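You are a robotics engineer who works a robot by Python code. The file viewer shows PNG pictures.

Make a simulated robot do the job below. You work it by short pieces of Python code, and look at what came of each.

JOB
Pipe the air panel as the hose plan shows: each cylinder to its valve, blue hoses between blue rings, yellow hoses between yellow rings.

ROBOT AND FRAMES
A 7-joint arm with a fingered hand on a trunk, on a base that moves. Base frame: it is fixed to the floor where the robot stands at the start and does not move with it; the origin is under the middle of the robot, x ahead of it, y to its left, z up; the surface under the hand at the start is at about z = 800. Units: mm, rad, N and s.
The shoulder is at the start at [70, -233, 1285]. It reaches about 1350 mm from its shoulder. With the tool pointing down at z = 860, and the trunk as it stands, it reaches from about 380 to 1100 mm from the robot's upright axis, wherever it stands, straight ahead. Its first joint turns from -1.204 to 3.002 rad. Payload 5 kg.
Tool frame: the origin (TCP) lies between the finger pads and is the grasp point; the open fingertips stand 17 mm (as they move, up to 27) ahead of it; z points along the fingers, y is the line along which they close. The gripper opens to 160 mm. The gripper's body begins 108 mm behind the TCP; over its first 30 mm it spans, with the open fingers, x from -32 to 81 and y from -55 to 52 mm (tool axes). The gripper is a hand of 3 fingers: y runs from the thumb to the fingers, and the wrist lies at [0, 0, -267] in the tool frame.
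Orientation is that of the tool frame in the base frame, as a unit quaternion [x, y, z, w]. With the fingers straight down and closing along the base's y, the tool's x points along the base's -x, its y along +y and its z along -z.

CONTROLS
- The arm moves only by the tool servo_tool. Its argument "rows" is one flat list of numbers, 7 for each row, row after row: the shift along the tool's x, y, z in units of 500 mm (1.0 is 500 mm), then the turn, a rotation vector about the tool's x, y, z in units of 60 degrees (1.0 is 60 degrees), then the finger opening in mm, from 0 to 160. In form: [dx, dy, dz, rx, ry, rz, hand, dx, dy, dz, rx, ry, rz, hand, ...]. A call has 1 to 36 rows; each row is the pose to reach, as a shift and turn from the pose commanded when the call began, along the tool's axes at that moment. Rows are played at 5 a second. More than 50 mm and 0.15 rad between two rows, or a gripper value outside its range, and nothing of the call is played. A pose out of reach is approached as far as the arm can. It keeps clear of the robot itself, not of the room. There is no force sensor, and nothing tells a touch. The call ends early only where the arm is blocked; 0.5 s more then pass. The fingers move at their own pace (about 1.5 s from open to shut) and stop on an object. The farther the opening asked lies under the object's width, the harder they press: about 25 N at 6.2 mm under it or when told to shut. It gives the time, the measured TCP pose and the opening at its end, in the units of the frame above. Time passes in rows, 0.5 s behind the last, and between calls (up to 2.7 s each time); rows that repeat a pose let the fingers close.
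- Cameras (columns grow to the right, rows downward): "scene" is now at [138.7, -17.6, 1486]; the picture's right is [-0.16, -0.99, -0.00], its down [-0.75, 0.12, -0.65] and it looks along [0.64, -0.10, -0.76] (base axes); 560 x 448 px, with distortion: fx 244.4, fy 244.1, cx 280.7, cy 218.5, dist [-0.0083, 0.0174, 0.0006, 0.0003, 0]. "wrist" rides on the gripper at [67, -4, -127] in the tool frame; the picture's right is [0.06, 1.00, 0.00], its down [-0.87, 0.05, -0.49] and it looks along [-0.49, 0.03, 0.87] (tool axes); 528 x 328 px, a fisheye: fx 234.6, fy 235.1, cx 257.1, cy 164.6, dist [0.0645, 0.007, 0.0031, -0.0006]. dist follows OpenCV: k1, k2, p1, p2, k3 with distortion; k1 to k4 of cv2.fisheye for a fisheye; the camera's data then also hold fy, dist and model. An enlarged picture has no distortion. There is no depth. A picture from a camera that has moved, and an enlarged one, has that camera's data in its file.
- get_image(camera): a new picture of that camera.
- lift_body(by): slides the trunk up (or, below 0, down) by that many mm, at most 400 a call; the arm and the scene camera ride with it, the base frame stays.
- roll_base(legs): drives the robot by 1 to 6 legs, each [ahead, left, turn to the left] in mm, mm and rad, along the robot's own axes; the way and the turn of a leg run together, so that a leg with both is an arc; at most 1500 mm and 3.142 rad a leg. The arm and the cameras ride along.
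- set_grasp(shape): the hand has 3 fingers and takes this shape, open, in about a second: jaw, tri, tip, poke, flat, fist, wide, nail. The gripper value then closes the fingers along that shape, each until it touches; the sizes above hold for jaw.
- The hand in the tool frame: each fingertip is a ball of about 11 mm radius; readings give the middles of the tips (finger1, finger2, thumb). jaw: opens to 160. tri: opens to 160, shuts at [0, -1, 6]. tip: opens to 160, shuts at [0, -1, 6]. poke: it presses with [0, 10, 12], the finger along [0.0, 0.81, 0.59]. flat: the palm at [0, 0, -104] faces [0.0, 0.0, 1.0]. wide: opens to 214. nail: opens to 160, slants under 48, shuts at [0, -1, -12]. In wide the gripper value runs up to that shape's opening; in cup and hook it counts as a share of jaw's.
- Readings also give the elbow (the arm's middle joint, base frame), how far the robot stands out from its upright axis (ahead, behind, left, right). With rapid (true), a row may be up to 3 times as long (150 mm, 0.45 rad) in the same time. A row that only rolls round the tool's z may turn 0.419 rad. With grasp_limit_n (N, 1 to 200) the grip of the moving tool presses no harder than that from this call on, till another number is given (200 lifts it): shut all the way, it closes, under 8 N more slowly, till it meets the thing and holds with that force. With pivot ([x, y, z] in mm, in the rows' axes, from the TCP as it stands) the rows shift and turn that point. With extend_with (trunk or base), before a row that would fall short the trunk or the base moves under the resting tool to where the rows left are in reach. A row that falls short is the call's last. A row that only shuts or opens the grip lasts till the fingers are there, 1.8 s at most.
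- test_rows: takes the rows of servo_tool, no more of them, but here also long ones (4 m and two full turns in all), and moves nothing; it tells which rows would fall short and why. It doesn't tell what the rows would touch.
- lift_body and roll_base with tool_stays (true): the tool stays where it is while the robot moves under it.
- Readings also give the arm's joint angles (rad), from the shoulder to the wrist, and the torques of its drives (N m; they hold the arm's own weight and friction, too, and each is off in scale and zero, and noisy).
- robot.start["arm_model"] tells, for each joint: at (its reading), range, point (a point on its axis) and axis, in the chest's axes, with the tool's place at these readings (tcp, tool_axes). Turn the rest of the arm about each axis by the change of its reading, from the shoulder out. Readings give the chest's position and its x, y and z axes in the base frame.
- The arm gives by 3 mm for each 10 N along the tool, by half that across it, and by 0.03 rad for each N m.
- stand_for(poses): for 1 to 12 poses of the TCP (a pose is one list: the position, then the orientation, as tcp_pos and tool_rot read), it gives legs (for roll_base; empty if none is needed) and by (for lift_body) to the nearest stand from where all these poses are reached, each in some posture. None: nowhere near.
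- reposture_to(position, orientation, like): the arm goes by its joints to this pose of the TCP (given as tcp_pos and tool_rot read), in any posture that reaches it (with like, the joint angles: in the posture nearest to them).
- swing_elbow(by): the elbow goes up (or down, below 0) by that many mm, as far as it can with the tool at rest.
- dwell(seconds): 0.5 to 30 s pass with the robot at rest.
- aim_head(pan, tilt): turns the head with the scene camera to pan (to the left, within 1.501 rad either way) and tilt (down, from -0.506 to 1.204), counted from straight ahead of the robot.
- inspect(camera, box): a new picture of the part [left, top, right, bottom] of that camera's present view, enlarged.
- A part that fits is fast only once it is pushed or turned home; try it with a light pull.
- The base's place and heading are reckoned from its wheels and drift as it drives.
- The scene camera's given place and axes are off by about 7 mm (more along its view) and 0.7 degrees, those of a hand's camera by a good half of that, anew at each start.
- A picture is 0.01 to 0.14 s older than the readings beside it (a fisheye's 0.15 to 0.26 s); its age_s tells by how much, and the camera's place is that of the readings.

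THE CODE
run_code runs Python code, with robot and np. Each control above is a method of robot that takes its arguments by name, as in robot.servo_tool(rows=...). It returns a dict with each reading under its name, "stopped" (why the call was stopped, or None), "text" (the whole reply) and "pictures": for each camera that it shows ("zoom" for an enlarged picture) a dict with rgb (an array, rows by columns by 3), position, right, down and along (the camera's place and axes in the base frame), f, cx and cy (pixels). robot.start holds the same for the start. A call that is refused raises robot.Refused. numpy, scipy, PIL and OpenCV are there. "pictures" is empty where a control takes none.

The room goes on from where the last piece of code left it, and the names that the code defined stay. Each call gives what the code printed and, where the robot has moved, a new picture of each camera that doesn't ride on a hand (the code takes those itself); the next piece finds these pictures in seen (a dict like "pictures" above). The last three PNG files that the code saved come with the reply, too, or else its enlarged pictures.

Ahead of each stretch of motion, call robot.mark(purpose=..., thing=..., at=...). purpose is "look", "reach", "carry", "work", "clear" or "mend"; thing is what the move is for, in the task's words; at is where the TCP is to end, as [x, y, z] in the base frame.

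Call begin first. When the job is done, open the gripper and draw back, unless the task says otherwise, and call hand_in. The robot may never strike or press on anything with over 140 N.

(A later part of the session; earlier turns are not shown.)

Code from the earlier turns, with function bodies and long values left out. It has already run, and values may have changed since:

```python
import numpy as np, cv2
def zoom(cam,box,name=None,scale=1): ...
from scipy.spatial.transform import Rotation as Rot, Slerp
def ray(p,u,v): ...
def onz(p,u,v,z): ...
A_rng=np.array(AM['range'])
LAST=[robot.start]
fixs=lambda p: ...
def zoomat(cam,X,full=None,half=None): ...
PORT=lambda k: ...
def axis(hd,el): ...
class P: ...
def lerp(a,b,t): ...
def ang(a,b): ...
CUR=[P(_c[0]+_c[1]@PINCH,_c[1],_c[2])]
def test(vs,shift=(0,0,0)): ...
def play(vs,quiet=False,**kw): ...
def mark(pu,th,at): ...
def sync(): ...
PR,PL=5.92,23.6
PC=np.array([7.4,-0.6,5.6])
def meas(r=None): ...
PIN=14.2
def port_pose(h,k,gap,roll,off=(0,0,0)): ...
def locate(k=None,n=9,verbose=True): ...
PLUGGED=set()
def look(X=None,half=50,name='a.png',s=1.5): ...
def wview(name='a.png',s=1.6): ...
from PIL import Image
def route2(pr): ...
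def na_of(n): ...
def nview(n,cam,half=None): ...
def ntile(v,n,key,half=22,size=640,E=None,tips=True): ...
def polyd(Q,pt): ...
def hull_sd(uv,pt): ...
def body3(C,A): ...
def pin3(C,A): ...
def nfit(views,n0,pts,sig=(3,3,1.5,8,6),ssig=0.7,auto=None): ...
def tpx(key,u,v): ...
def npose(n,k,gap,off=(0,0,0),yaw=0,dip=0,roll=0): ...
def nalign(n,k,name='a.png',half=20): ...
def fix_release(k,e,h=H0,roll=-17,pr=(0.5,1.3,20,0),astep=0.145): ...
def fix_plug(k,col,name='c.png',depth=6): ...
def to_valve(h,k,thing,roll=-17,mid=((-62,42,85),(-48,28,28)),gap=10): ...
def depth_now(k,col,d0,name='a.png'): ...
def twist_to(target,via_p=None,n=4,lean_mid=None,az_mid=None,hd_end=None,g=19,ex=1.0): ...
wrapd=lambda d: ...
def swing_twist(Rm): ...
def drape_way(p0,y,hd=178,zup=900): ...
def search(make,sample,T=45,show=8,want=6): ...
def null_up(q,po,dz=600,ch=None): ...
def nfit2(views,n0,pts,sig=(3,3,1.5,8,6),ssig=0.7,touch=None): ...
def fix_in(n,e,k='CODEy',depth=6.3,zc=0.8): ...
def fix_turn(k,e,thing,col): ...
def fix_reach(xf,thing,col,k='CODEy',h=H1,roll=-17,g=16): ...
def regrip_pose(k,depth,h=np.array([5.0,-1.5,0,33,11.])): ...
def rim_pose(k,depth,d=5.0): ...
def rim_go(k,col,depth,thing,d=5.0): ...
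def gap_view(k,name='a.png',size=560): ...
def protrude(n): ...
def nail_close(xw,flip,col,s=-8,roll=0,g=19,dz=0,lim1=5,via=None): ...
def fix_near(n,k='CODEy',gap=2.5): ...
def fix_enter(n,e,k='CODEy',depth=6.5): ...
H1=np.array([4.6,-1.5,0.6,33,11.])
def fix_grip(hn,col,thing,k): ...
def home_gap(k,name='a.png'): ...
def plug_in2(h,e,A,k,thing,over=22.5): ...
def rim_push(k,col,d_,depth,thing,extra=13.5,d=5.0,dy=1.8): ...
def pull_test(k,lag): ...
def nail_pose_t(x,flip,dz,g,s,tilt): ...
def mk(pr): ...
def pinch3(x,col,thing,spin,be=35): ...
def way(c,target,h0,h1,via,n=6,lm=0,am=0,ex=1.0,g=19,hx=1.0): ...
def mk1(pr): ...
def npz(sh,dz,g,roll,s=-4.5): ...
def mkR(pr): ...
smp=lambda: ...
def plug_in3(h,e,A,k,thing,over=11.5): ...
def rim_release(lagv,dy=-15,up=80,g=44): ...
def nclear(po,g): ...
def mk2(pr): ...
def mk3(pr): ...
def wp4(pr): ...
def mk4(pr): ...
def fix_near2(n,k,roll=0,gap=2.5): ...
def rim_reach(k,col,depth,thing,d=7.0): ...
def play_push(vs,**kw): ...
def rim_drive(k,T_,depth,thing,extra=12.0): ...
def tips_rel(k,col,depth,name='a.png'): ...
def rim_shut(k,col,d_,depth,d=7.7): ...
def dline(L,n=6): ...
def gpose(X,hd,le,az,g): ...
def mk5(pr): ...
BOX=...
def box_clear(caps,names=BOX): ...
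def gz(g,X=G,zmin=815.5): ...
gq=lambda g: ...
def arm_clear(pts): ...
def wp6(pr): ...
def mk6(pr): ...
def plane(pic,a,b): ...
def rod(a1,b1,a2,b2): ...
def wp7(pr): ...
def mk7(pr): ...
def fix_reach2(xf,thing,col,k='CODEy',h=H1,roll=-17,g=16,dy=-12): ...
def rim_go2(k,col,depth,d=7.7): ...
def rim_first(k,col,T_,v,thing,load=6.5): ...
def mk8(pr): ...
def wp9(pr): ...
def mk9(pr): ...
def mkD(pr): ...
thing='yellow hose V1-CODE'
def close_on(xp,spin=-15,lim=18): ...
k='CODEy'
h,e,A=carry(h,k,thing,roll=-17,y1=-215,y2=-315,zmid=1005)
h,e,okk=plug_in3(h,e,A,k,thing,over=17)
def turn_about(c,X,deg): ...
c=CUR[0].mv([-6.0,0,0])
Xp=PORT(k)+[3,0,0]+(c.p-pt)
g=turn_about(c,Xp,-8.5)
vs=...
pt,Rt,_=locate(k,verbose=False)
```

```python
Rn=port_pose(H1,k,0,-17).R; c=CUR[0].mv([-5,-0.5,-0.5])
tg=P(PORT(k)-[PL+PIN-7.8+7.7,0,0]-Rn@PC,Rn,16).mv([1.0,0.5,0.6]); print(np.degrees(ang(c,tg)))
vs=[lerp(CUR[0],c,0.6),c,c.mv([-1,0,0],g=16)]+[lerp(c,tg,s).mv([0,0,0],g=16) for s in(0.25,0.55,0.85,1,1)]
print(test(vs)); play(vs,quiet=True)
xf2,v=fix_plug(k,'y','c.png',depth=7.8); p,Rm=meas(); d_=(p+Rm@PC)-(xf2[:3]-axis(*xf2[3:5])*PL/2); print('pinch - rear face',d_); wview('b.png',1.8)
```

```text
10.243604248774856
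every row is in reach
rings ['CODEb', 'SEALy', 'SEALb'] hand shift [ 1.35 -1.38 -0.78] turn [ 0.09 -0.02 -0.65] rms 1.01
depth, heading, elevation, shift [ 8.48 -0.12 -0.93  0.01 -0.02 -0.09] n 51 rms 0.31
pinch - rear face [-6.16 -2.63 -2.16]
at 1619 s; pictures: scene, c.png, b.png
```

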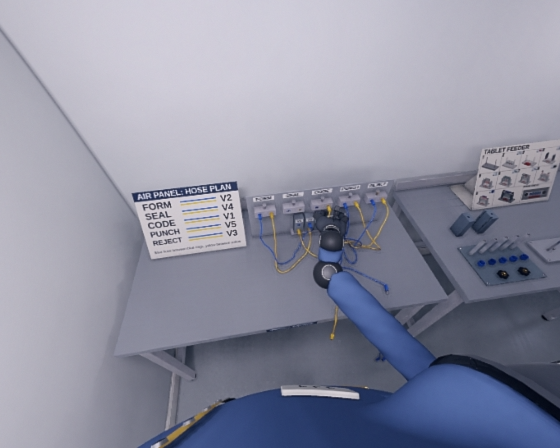

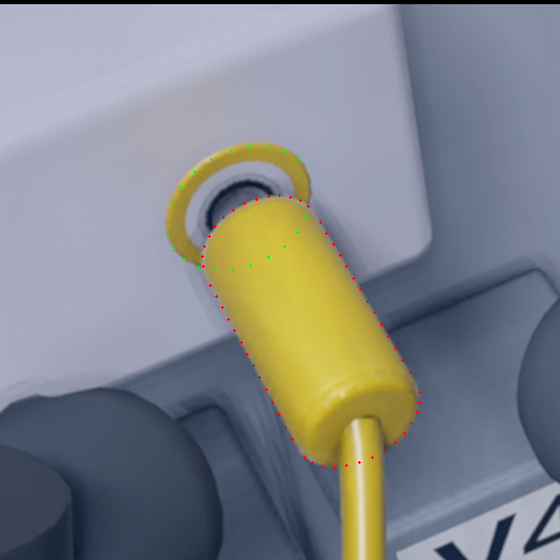

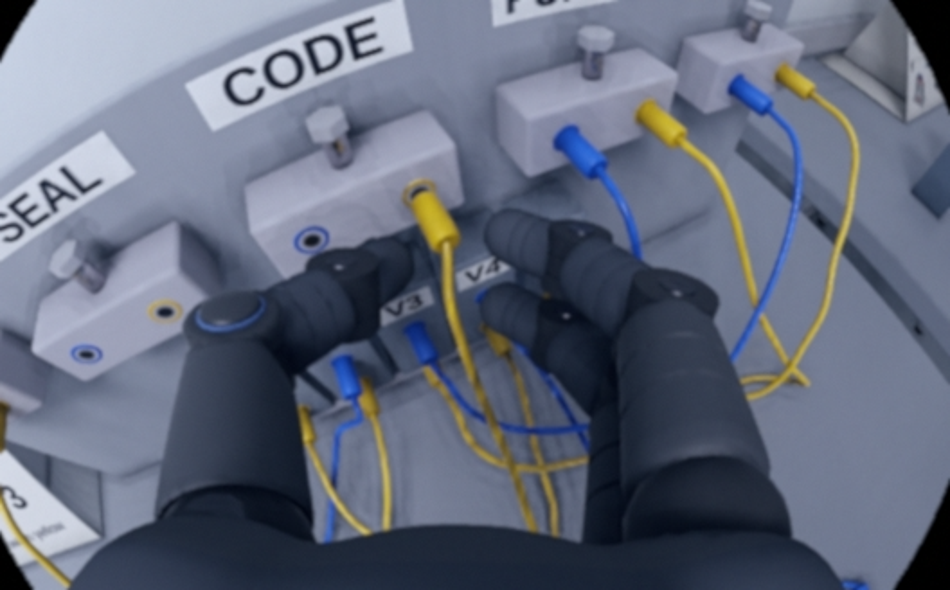

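```python
xf2,v=fix_plug(k,'y',None,depth=8.5); p,Rm=meas(); d_=(p+Rm@PC)-(xf2[:3]-axis(*xf2[3:5])*PL/2); print('pinch - rear face',d_)
T_,v=rim_shut(k,'y',d_+[0,-0.3,-0.3],8.5,d=7.3)
```

```text
rings ['CODEb', 'SEALy', 'SEALb'] hand shift [ 1.35 -1.38 -0.78] turn [ 0.09 -0.02 -0.65] rms 1.02
depth, heading, elevation, shift [ 8.55 -0.1  -1.22 -0.    0.03 -0.13] n 51 rms 0.27
pinch - rear face [-6.23 -2.67 -2.26]
0.0 [[14.5, 6.1, 4.1], [-14.7, 8.6, 5.3], [0.3, -9.5, 3.9]]
rings ['CODEb', 'SEALy', 'SEALb'] hand shift [-1.21 -0.04 -0.72] turn [-0.02  0.06  0.02] rms 0.34
depth, heading, elevation, shift [ 8.4   0.66  0.93 -0.   -0.08  0.04] n 33 rms 0.15
f1 [-10.19  -7.49   5.21] thumb [-8.95 11.24 -4.43] mid [-9.57  1.88  0.39]
at 1621 s; pictures: scene, a.png
```

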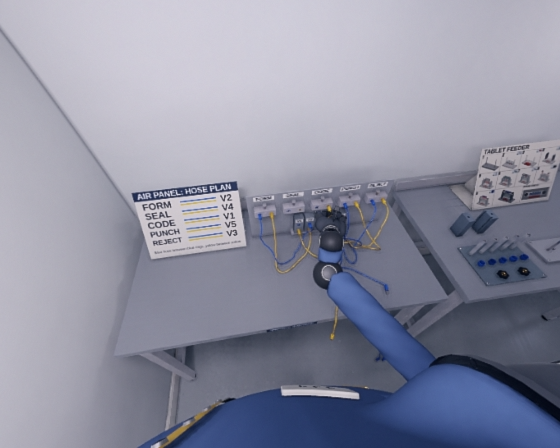

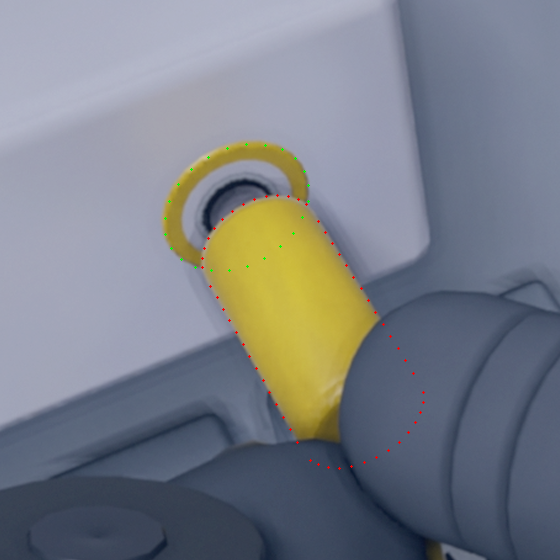

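```python
def rim_home(k,T_,v,thing,extra=11.5):
    m=(T_[0]+T_[1])/2; L=PL+PIN-v[0]; ax=np.array([0,m[1]-L*np.sin(np.radians(v[1]))*0.7,m[2]-L*np.sin(np.radians(v[2]))*0.7]); print('off axis',ax)
    c=CUR[0]; mark('work',thing,c.mv([6,0,0])); off=-0.75*ax; D=-m[0]-9+14.2-v[0]+extra
    play_push([c.mv(off*0.8+[0.3,0,0],g=0)]+[c.mv(off+[x*D,0.01*x*D,0.02*x*D],g=0) for x in(0.1,0.3,0.52,0.72,0.87,1,1)]); return home_gap(k)
print(rim_home(k,T_,v,thing))
```

```text
off axis [0.   1.64 0.06]
None 0.1 [[15.1, 8.6, 3.5], [-14.8, 9.7, 5.6], [0.6, -5.7, 3.3]] err [-11.58  -0.11  -1.25]
grey [4.9, 4.6, 4.2] lag [12.22  0.86  1.03]
4.6
at 1622 s; pictures: scene, a.png
```

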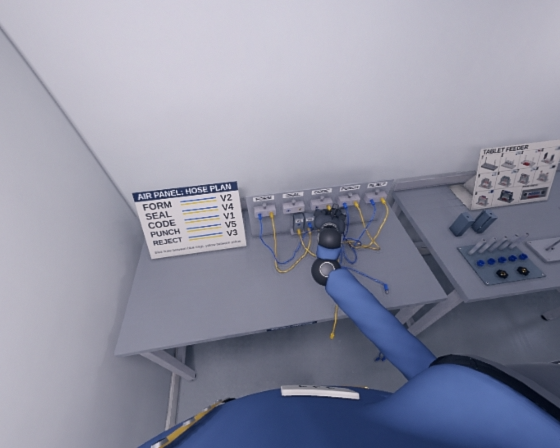

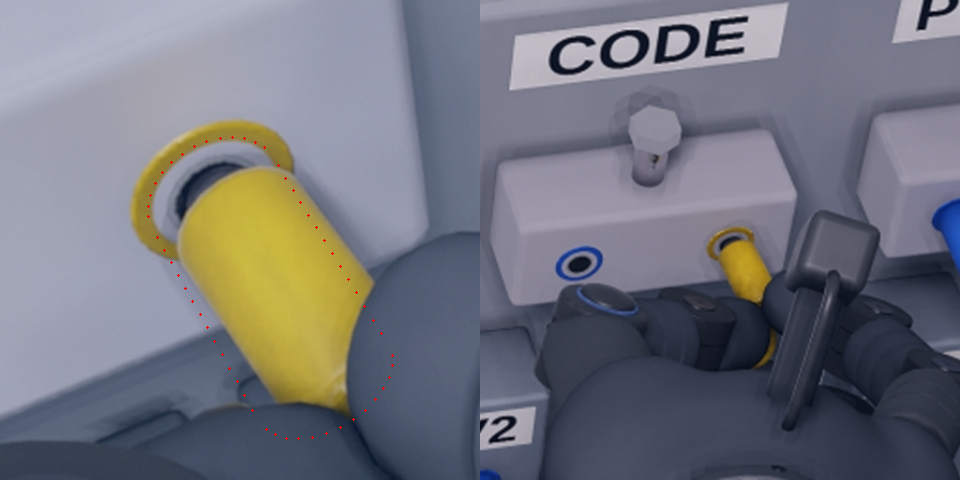

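```python
T_,v=tips_rel(k,'y',8.8); p,Rm,o=locate(k,verbose=False); T2=[p+Rm@np.array(t_)-(PORT(k)-[PL+PIN-v[0],0,0]) for t_ in LAST[0]['fingertips']]; print('mid from the axis',(T2[0]+T2[2])/2)
```

```text
rings ['CODEb', 'SEALy', 'SEALb'] hand shift [-0.63 -0.75  0.21] turn [-0.02  0.01 -0.  ] rms 0.28
depth, heading, elevation, shift [ 9.37  3.95 -0.97  0.03 -0.35  0.09] n 26 rms 0.31
f1 [-6.65 -7.14  6.34] thumb [-6.01 10.55 -3.74] mid [-6.33  1.7   1.3 ]
mid from the axis [-6.23 -0.6   1.88]
at 1622 s; pictures: a.png
```

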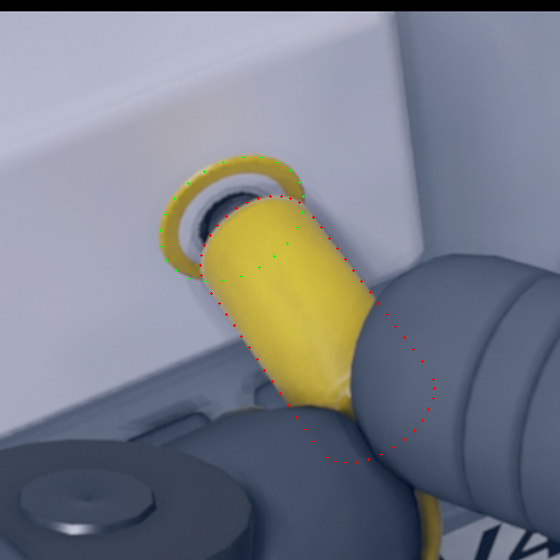

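```python
c=CUR[0]
play_push([c.mv(d,g=0) for d in([-1.5,1.0,-0.7],[-1.5,2.2,-1.3],[0.5,2.4,-1.4],[2.5,2.4,-1.4],[4,2.4,-1.4],[4,2.4,-1.4])]); print(home_gap(k))
```

```text
None 0.1 [[15.3, 10.4, 4.0], [-14.8, 9.7, 5.6], [0.6, -5.7, 3.3]] err [-11.67  -1.1    0.  ]
grey [0.3, 0.0, 0.0] lag [11.57  1.54  0.29]
0.0
at 1624 s; pictures: scene, a.png
```

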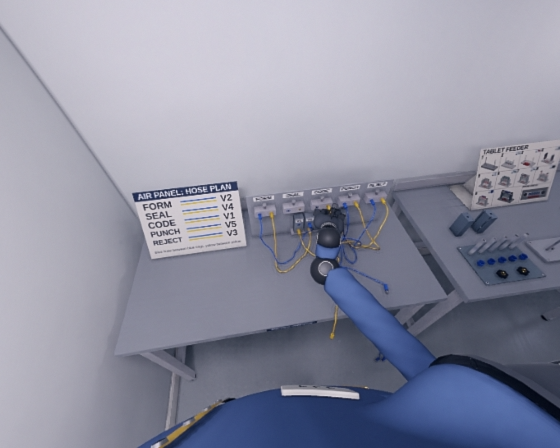

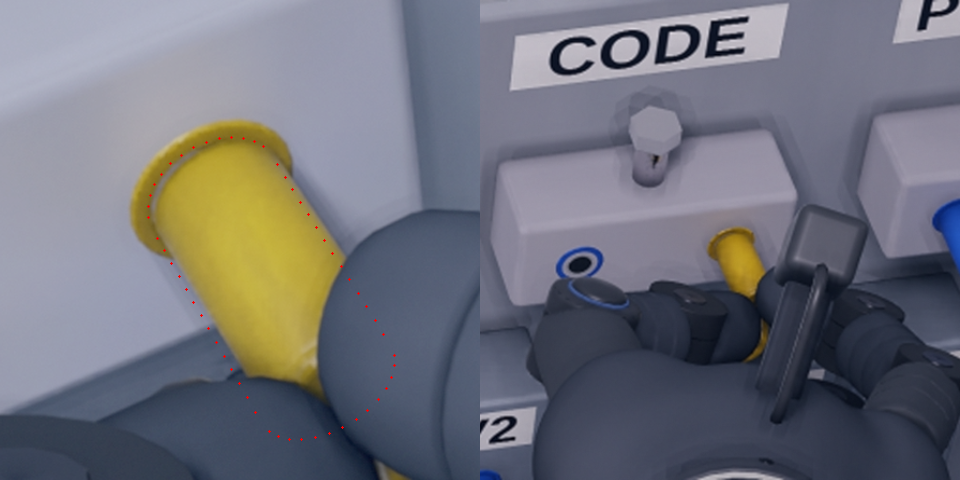

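```python
c=CUR[0]
play_push([c.mv(d,g=0) for d in([0.5,0.8,-0.3],[2,1.2,-0.5],[2.5,1.2,-0.5])]); print(home_gap(k))
```

```text
None 0.9 [[14.8, 10.5, 3.8], [-14.8, 9.7, 5.6], [0.6, -5.7, 3.3]] err [-13.18  -0.54  -0.5 ]
grey [0.0, 0.0, 0.0] lag [13.13  2.1  -0.09]
0.0
at 1625 s; pictures: scene, a.png
```

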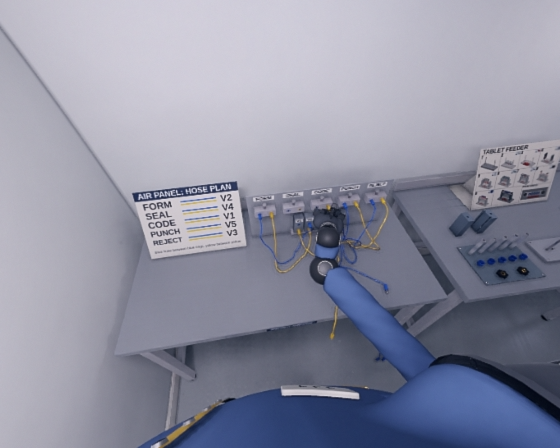

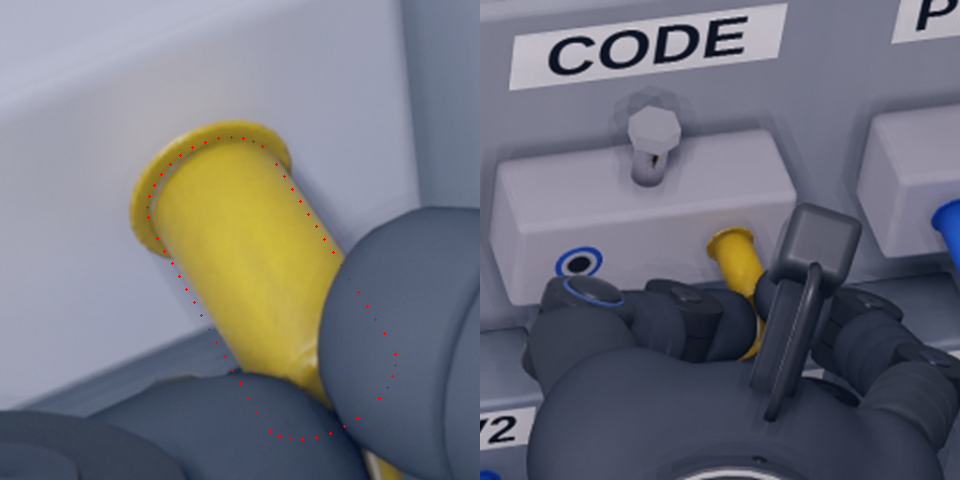

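```python
c=CUR[0]; play_push([c.mv(d,g=0) for d in([-6,-0.7,0.2],[-12,-1.5,0.5],[-16,-1.5,0.6],[-19,-1.5,0.6],[-19,-1.5,0.6])]); print(home_gap(k))
```

```text
None 0.0 [[15.1, 7.5, 4.5], [-14.8, 9.7, 5.6], [-0.1, -7.6, 4.3]] err [-0.24 -1.86 -1.34]
grey [0.0, 0.0, 0.0] lag [-0.4   2.43  1.69]
0.0
at 1626 s; pictures: scene, a.png
```

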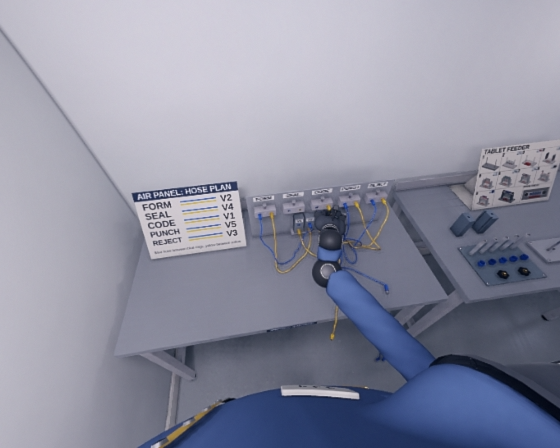

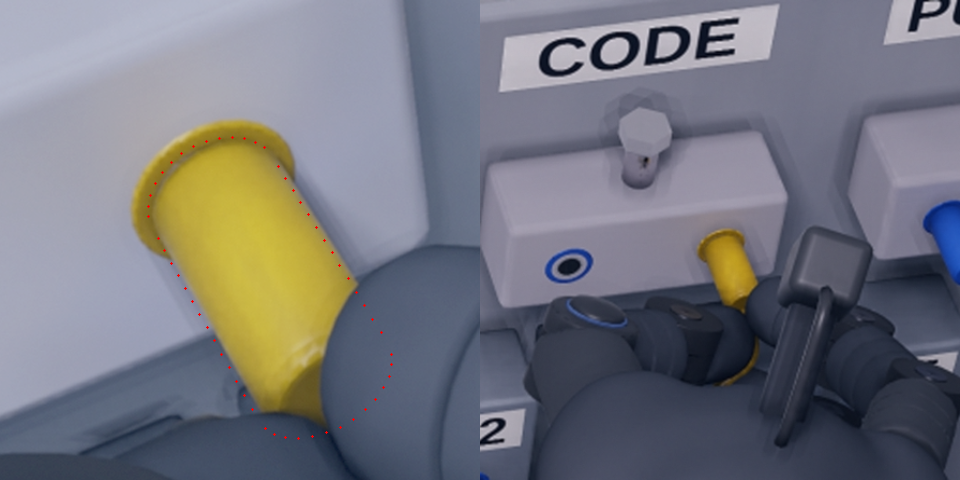

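```python
PLUGGED.add('CODEy')
rel=rim_release([0,0,0],dy=-14,up=70)[1:]; t=test(rel); print(t); assert t.startswith('every')
mark('clear',thing,rel[-1]); play(rel,grasp_limit_n=40); wview('b.png',1.8); look(np.array([650,-300,880.]),75,'c.png',1.8)
ZF=fixs(zoomat('scene',np.array([400,-680,0.]),half=30)); Image.fromarray((255*(ZF['rgb']/255.)**0.75).astype(np.uint8)).resize((1120,896),Image.BICUBIC).save('a.png')
```

```text
every row is in reach
t 1628.0 n 7 pinch [ 715.29 -332.22 1052.11] err [-0.23 -3.87 -1.42] [0.3  0.16 0.14] w 43.6 q [-0.03  0.39 -0.45  2.19  1.06 -1.    1.56] elb [  86. -434. 1006.]
at 1628 s; pictures: scene, b.png, c.png, a.png
```

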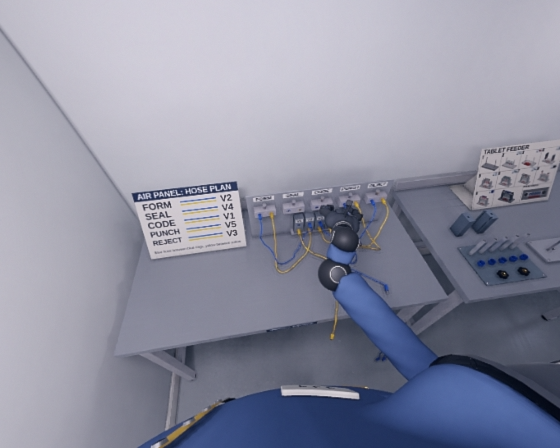

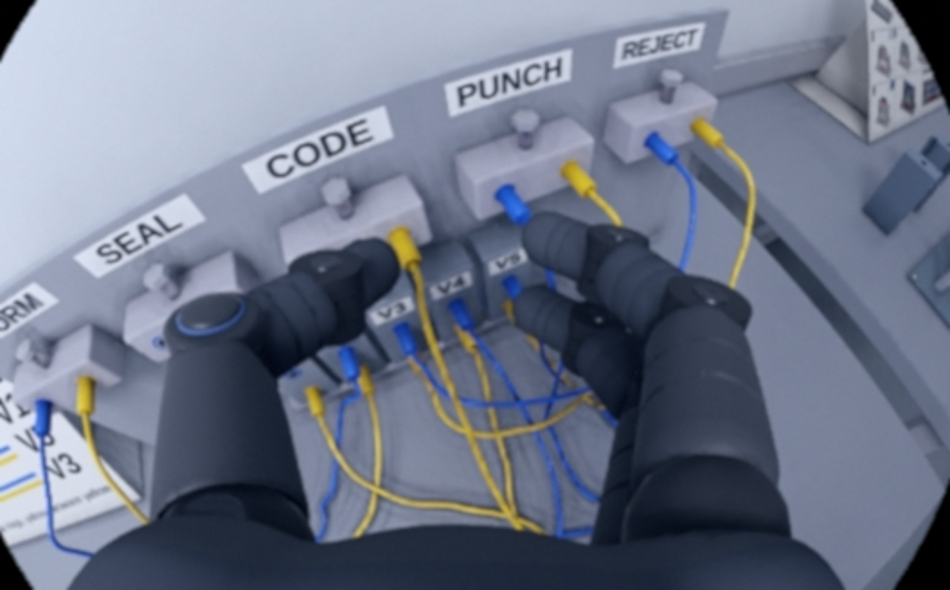

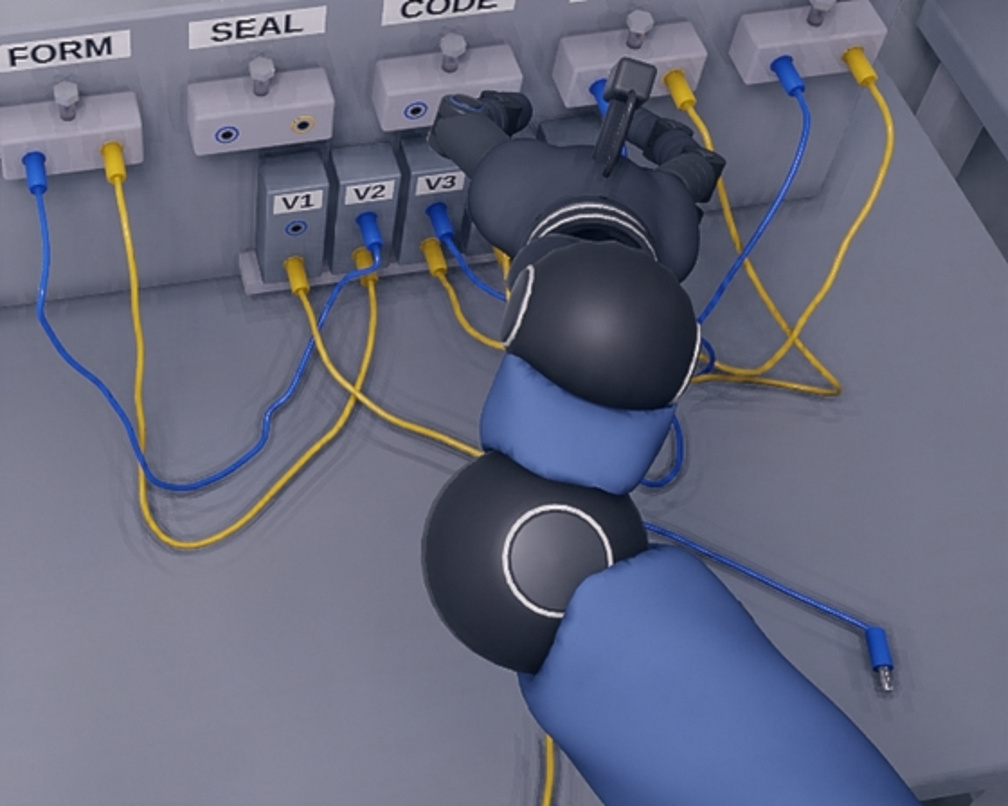

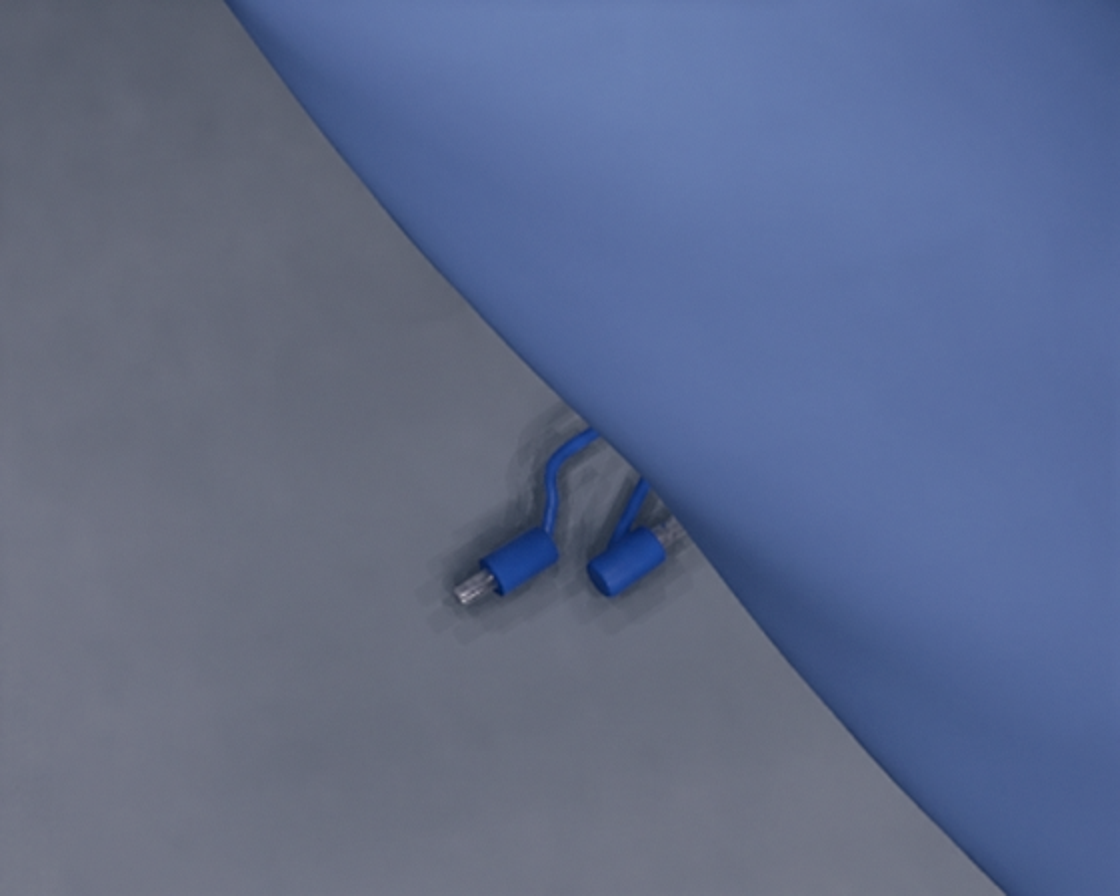

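```python
import time, inspect, linecache
ks=sorted(int(k[4:]) for k in linecache.cache if k.startswith('code') and k[4:].isdigit())
print(ks[-1])
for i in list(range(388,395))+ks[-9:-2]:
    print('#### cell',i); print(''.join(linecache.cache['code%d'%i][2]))
S=robot.get_image(camera='scene')['pictures']['scene']; Image.fromarray(S['rgb']).resize((1120,896),Image.BICUBIC).save('a.png')
```

```text
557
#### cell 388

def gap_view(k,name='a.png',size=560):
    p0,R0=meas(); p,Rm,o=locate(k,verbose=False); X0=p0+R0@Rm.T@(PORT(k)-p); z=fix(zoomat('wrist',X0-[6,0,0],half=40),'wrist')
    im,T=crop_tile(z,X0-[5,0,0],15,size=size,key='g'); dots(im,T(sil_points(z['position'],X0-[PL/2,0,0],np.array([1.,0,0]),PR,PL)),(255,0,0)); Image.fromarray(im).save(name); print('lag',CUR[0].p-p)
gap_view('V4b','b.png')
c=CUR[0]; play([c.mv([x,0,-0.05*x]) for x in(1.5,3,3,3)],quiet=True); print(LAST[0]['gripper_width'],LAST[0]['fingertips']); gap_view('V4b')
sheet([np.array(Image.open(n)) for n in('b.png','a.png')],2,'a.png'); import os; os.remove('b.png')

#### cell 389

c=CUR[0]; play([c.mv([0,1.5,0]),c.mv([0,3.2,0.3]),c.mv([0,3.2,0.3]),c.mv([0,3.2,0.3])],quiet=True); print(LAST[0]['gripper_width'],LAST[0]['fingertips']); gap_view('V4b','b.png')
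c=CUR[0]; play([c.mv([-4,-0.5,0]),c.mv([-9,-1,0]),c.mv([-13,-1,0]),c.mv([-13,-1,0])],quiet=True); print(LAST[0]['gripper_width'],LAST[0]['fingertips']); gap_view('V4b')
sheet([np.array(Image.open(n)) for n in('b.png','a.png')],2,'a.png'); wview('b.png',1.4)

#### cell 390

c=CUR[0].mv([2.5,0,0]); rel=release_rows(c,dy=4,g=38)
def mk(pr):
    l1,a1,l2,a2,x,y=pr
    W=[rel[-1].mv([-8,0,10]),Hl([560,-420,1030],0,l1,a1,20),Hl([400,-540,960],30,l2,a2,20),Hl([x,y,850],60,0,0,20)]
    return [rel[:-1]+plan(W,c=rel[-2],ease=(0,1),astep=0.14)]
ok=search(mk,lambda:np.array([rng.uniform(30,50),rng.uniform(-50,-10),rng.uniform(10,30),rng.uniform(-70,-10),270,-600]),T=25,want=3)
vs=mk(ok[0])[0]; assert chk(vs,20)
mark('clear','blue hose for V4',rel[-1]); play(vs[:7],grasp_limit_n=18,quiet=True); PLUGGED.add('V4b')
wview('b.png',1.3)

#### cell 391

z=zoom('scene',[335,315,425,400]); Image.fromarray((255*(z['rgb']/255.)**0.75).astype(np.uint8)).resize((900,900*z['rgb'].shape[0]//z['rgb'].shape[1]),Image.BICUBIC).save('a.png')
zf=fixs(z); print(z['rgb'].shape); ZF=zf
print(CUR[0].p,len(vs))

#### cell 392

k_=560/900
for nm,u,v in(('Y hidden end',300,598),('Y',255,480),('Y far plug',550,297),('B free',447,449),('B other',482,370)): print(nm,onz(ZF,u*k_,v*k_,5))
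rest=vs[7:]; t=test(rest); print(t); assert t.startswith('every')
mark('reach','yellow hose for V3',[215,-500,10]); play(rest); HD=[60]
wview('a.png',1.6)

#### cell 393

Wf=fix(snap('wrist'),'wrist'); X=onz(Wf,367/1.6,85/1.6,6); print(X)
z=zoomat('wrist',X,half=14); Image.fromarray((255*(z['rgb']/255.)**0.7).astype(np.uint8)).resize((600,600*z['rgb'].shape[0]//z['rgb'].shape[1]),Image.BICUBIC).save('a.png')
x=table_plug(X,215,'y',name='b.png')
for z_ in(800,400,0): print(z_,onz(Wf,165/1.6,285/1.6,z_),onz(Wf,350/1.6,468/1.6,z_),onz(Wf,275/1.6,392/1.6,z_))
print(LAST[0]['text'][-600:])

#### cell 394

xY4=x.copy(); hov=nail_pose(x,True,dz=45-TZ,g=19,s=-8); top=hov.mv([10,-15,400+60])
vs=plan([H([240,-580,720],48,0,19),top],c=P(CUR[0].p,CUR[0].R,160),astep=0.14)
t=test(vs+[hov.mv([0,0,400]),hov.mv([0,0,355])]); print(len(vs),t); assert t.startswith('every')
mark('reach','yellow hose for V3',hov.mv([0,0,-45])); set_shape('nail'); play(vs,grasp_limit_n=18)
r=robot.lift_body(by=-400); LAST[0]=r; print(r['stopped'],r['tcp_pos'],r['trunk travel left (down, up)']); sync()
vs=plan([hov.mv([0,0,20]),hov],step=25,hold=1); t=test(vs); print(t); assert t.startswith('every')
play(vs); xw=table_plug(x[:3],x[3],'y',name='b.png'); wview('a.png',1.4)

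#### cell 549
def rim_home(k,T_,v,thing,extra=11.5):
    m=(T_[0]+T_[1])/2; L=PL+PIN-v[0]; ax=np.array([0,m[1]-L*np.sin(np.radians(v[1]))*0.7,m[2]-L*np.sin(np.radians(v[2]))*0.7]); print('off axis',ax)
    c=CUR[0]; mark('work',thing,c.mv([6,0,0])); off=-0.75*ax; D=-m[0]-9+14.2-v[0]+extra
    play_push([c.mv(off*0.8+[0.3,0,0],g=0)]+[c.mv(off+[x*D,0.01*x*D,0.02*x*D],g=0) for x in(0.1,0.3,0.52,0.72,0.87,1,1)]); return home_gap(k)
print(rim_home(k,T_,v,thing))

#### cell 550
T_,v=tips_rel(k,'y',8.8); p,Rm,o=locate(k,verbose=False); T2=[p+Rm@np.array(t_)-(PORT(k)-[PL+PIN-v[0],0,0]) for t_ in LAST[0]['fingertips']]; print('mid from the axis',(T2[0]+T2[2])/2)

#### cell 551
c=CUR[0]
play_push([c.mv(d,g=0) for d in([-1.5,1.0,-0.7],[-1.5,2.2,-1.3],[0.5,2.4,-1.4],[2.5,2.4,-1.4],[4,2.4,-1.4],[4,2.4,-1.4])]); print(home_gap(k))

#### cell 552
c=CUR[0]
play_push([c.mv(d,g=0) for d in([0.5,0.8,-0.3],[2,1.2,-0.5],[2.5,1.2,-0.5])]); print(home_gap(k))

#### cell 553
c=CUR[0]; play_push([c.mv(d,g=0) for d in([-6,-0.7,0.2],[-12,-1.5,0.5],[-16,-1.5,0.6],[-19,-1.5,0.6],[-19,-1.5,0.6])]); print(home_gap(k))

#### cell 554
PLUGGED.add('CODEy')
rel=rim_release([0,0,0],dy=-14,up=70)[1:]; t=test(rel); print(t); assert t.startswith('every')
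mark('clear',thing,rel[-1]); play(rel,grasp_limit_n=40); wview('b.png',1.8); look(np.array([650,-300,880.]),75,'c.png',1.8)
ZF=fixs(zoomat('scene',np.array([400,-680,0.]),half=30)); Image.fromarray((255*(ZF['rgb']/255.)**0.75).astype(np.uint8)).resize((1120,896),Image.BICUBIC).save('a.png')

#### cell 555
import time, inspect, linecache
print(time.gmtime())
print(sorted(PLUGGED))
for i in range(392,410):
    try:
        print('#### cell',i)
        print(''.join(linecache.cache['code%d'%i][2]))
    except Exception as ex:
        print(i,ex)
at 1628 s; pictures: a.png
```

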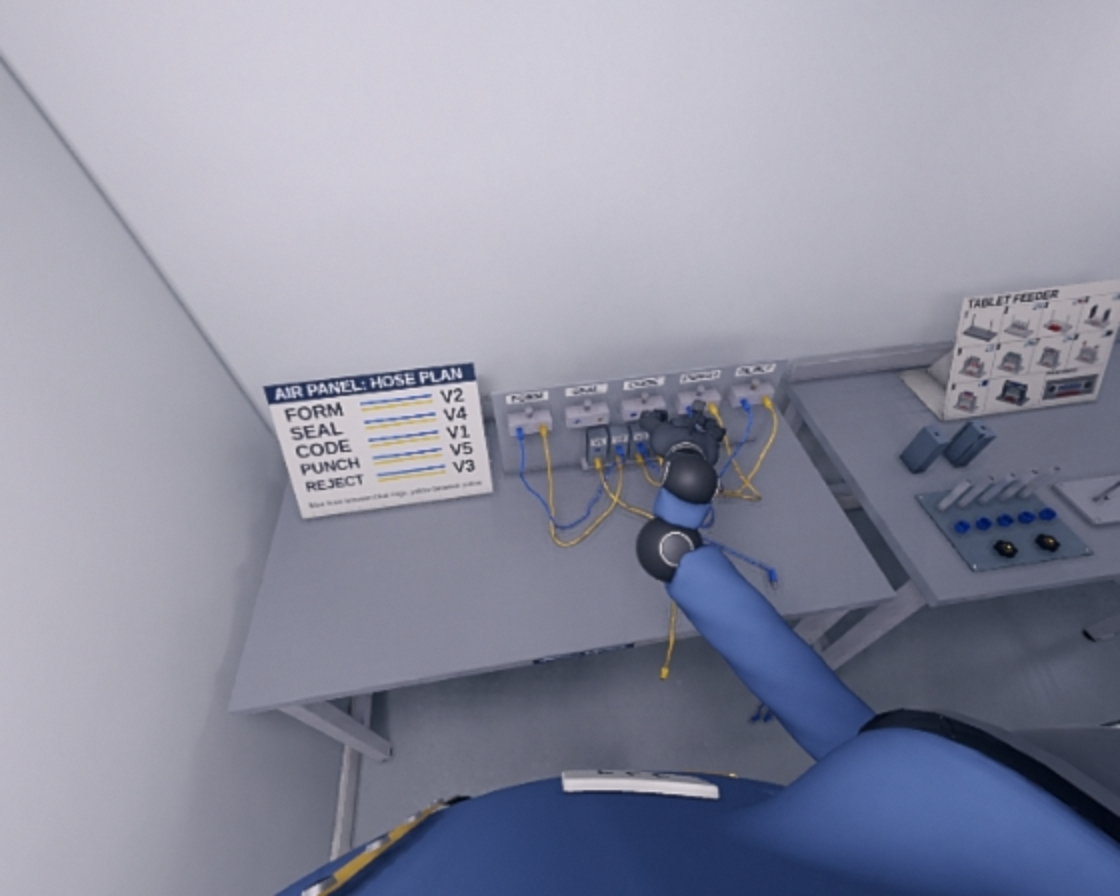

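```python
sync()
Image.fromarray((255*(ZF['rgb']/255.)**0.75).astype(np.uint8)).resize((1120,896),Image.BICUBIC).save('a.png')
for nm,u,v in(('L c',518,562),('L tip',460,597),('L rear',550,545),('hose',553,470),('R c',627,563)): print(nm,onz(ZF,u/2,v/2,6))
Z2=fixs(zoomat('scene',onz(ZF,280,280,6),half=12)); Image.fromarray((255*(Z2['rgb']/255.)**0.75).astype(np.uint8)).resize((1120,896),Image.BICUBIC).save('b.png')
```

```text
L c [ 370.77 -643.83    6.  ]
L tip [ 364.25 -620.65    6.  ]
L rear [ 373.74 -656.42    6.  ]
hose [ 394.68 -666.87    6.  ]
R c [ 364.52 -679.35    6.  ]
at 1628 s; pictures: a.png, b.png
```

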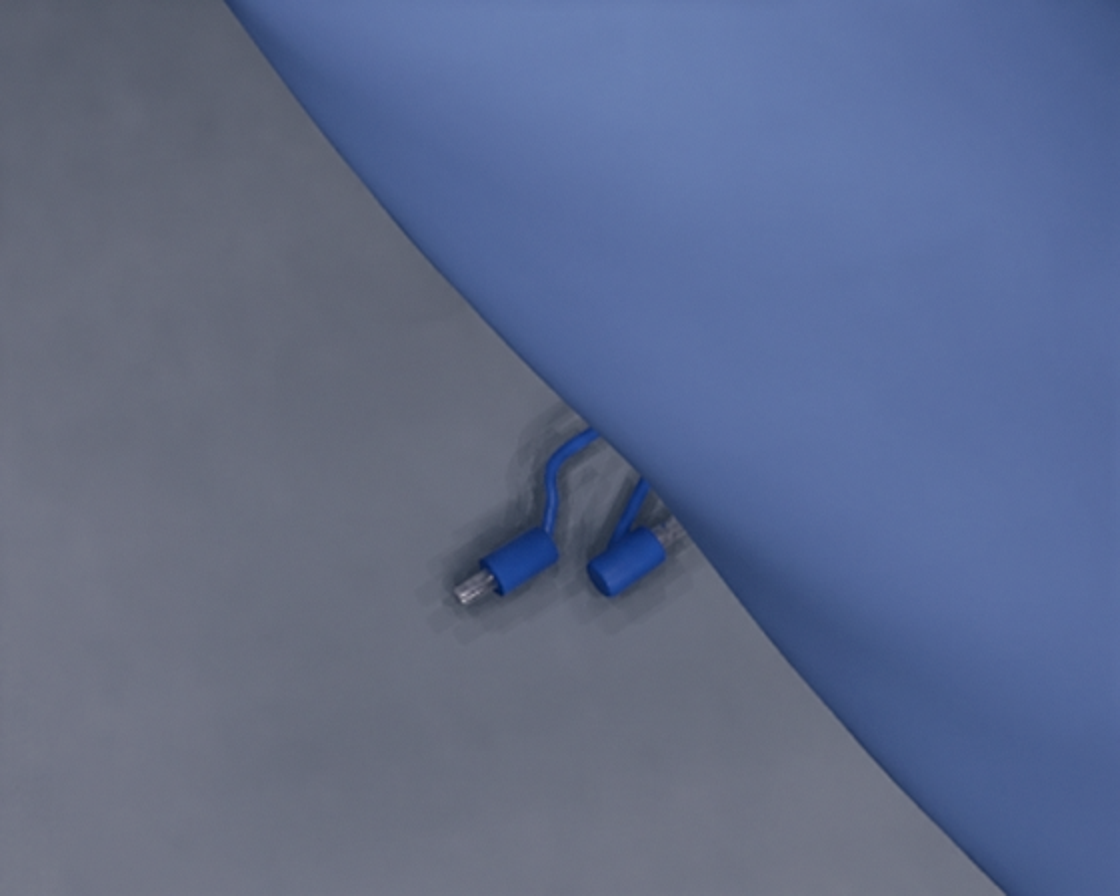

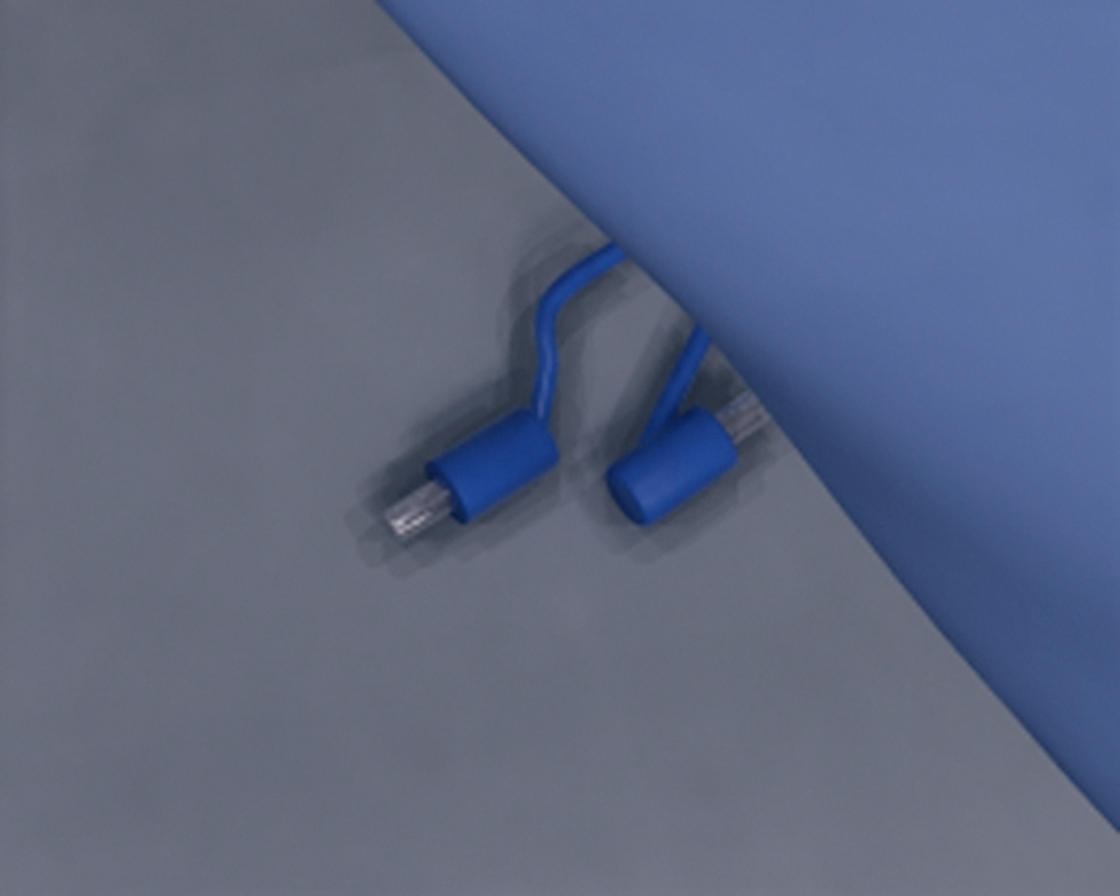

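```python
print(A_rng); print(BOX); print(LAST[0]['joint angles'],LAST[0]['trunk travel left (down, up)'])
Image.fromarray(S['rgb'][::4,::4]).save('s.png')
```

```text
[[-1.15  2.97]
 [-0.4   2.57]
 [-2.57  2.57]
 [ 0.03  2.51]
 [-1.47  1.47]
 [-2.01  2.01]
 [-3.    3.  ]]
{'valves': ([805.6, -420, 801], [860, -177, 936]), 'seal': ([805.6, -226, 966], [860, -130, 1008]), 'form': ([805.6, -106, 966], [860, -9, 1008]), 'plate': ([837, -620, 801], [870, 20, 1090]), 'foot': ([818, -430, 801], [860, -168, 813]), 'bench': ([415, -710, 760], [1000, 520, 801.4]), 'code': ([805.6, -346, 966], [860, -250, 1008]), 'punch': ([805.6, -466, 966], [860, -370, 1008])}
[-0.033, 0.391, -0.447, 2.194, 1.058, -1.004, 1.562] [-923.0, 17.0]
at 1628 s; pictures: s.png
```

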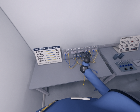

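```python
ZL=fixs(zoom('scene',[380,270,480,350])); Image.fromarray((255*(ZL['rgb']/255.)**0.75).astype(np.uint8)).resize((1120,896),Image.BICUBIC).save('a.png')
ZL2=fixs(zoom('scene',[110,320,210,400])); Image.fromarray((255*(ZL2['rgb']/255.)**0.75).astype(np.uint8)).resize((1120,896),Image.BICUBIC).save('b.png')
print(ZL['rgb'].shape)
```

```text
(445, 560, 3)
at 1628 s; pictures: a.png, b.png
```

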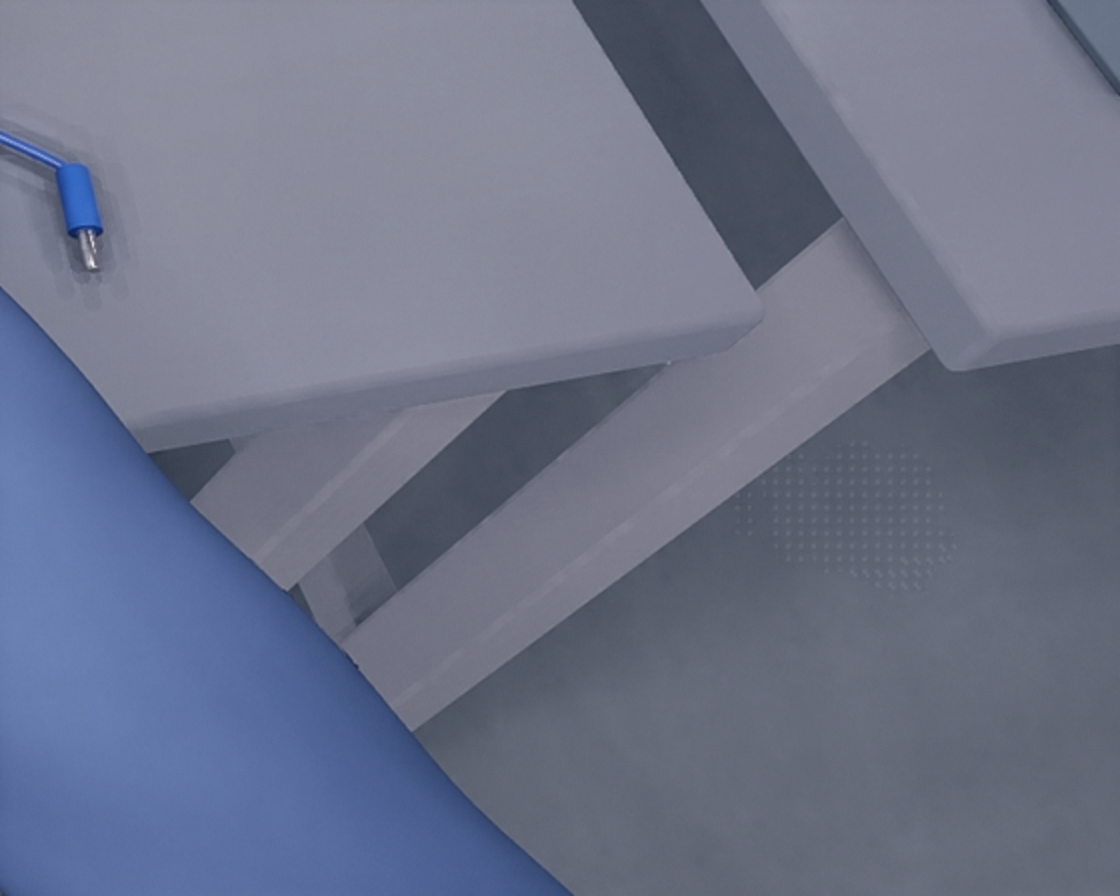

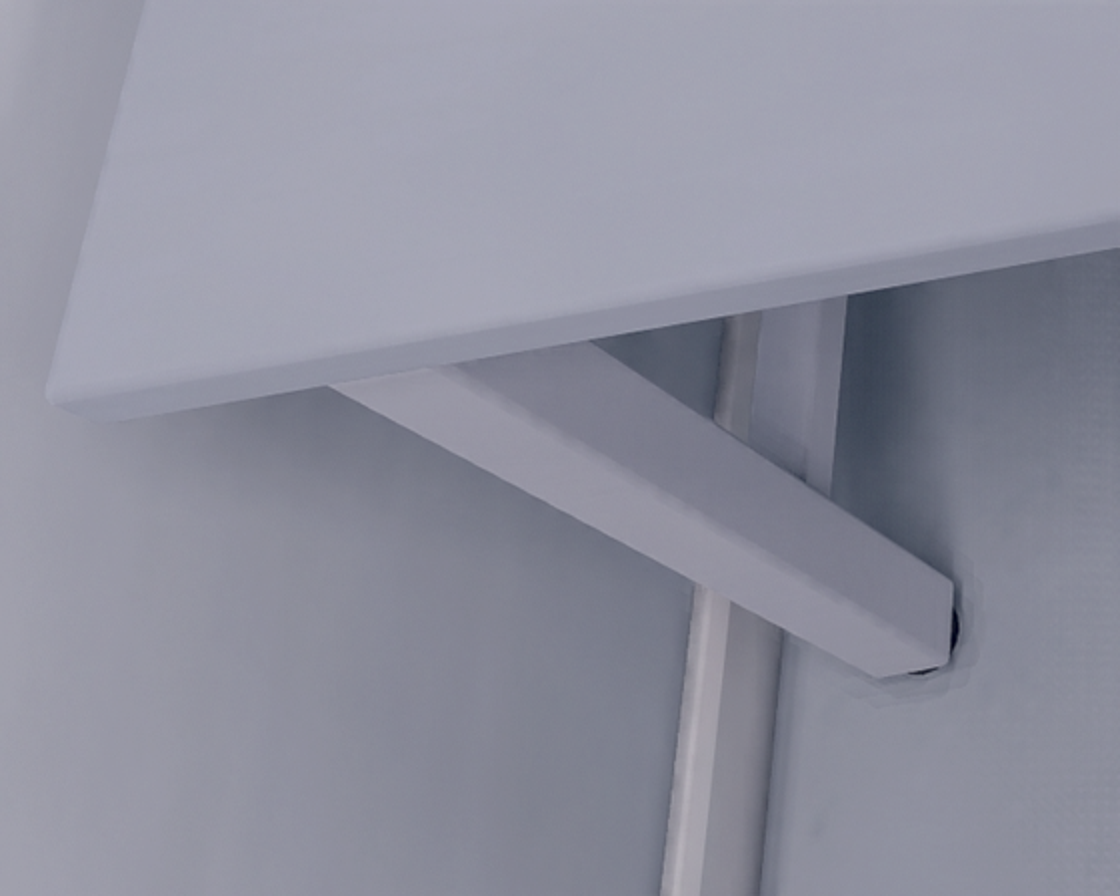

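```python
for nm,u,v in(('front outer',878,678),('front inner',948,662),('back inner',953,580)): print(nm,onz(ZL2,u/2,v/2,12))
print('left corner',onz(ZL2,47/2,392/2,801),'right corner',onz(ZL,764/2,300/2,801),'neighbour corner',onz(ZL,990/2,330/2,801))
def onx(p,u,v,x):
    o,d=ray(p,u,v); return o+d*(x-o[0])/d[0]
for x_ in(440,450,460):
    print(x_,'inner',onx(ZL,405/2,412/2,x_),onx(ZL,260/2,557/2,x_),'outer',onx(ZL,505/2,392/2,x_),onx(ZL,288/2,590/2,x_))
    print(x_,'nb inner',onx(ZL,860/2,338/2,x_),onx(ZL,395/2,705/2,x_),'outer',onx(ZL,930/2,350/2,x_),onx(ZL,414/2,731/2,x_))
Image.fromarray(S['rgb'][::4,::4]).save('s.png')
```

```text
front outer [448.61 504.08  12.  ]
front inner [449.82 467.7   12.  ]
back inner [487.78 467.46  12.  ]
left corner [420.99 520.94 801.  ] right corner [ 418.48 -714.71  801.  ] neighbour corner [ 395.52 -784.89  801.  ]
440 inner [ 440.   -647.02  673.17] [ 440.   -651.13  506.9 ] outer [ 440.   -687.59  675.87] [ 440.   -688.77  444.46]
440 nb inner [ 440.   -845.19  664.01] [ 440.   -856.85  173.37] outer [ 440.   -895.09  631.63] [ 440.   -899.34  100.58]
450 inner [ 450.   -667.42  638.83] [ 450.   -671.66  467.15] outer [ 450.   -709.31  641.62] [ 450.   -710.53  402.68]
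450 nb inner [ 450.   -872.04  629.37] [ 450.   -884.07  122.76] outer [ 450.   -923.56  595.94] [ 450.   -927.95   47.61]
460 inner [ 460.   -687.81  604.49] [ 460.   -692.18  427.4 ] outer [ 460.   -731.02  607.37] [ 460.   -732.28  360.89]
460 nb inner [ 460.   -898.88  594.74] [ 460.   -911.3    72.15] outer [ 460.   -952.03  560.25] [ 460.   -956.56   -5.37]
at 1628 s; pictures: s.png
```

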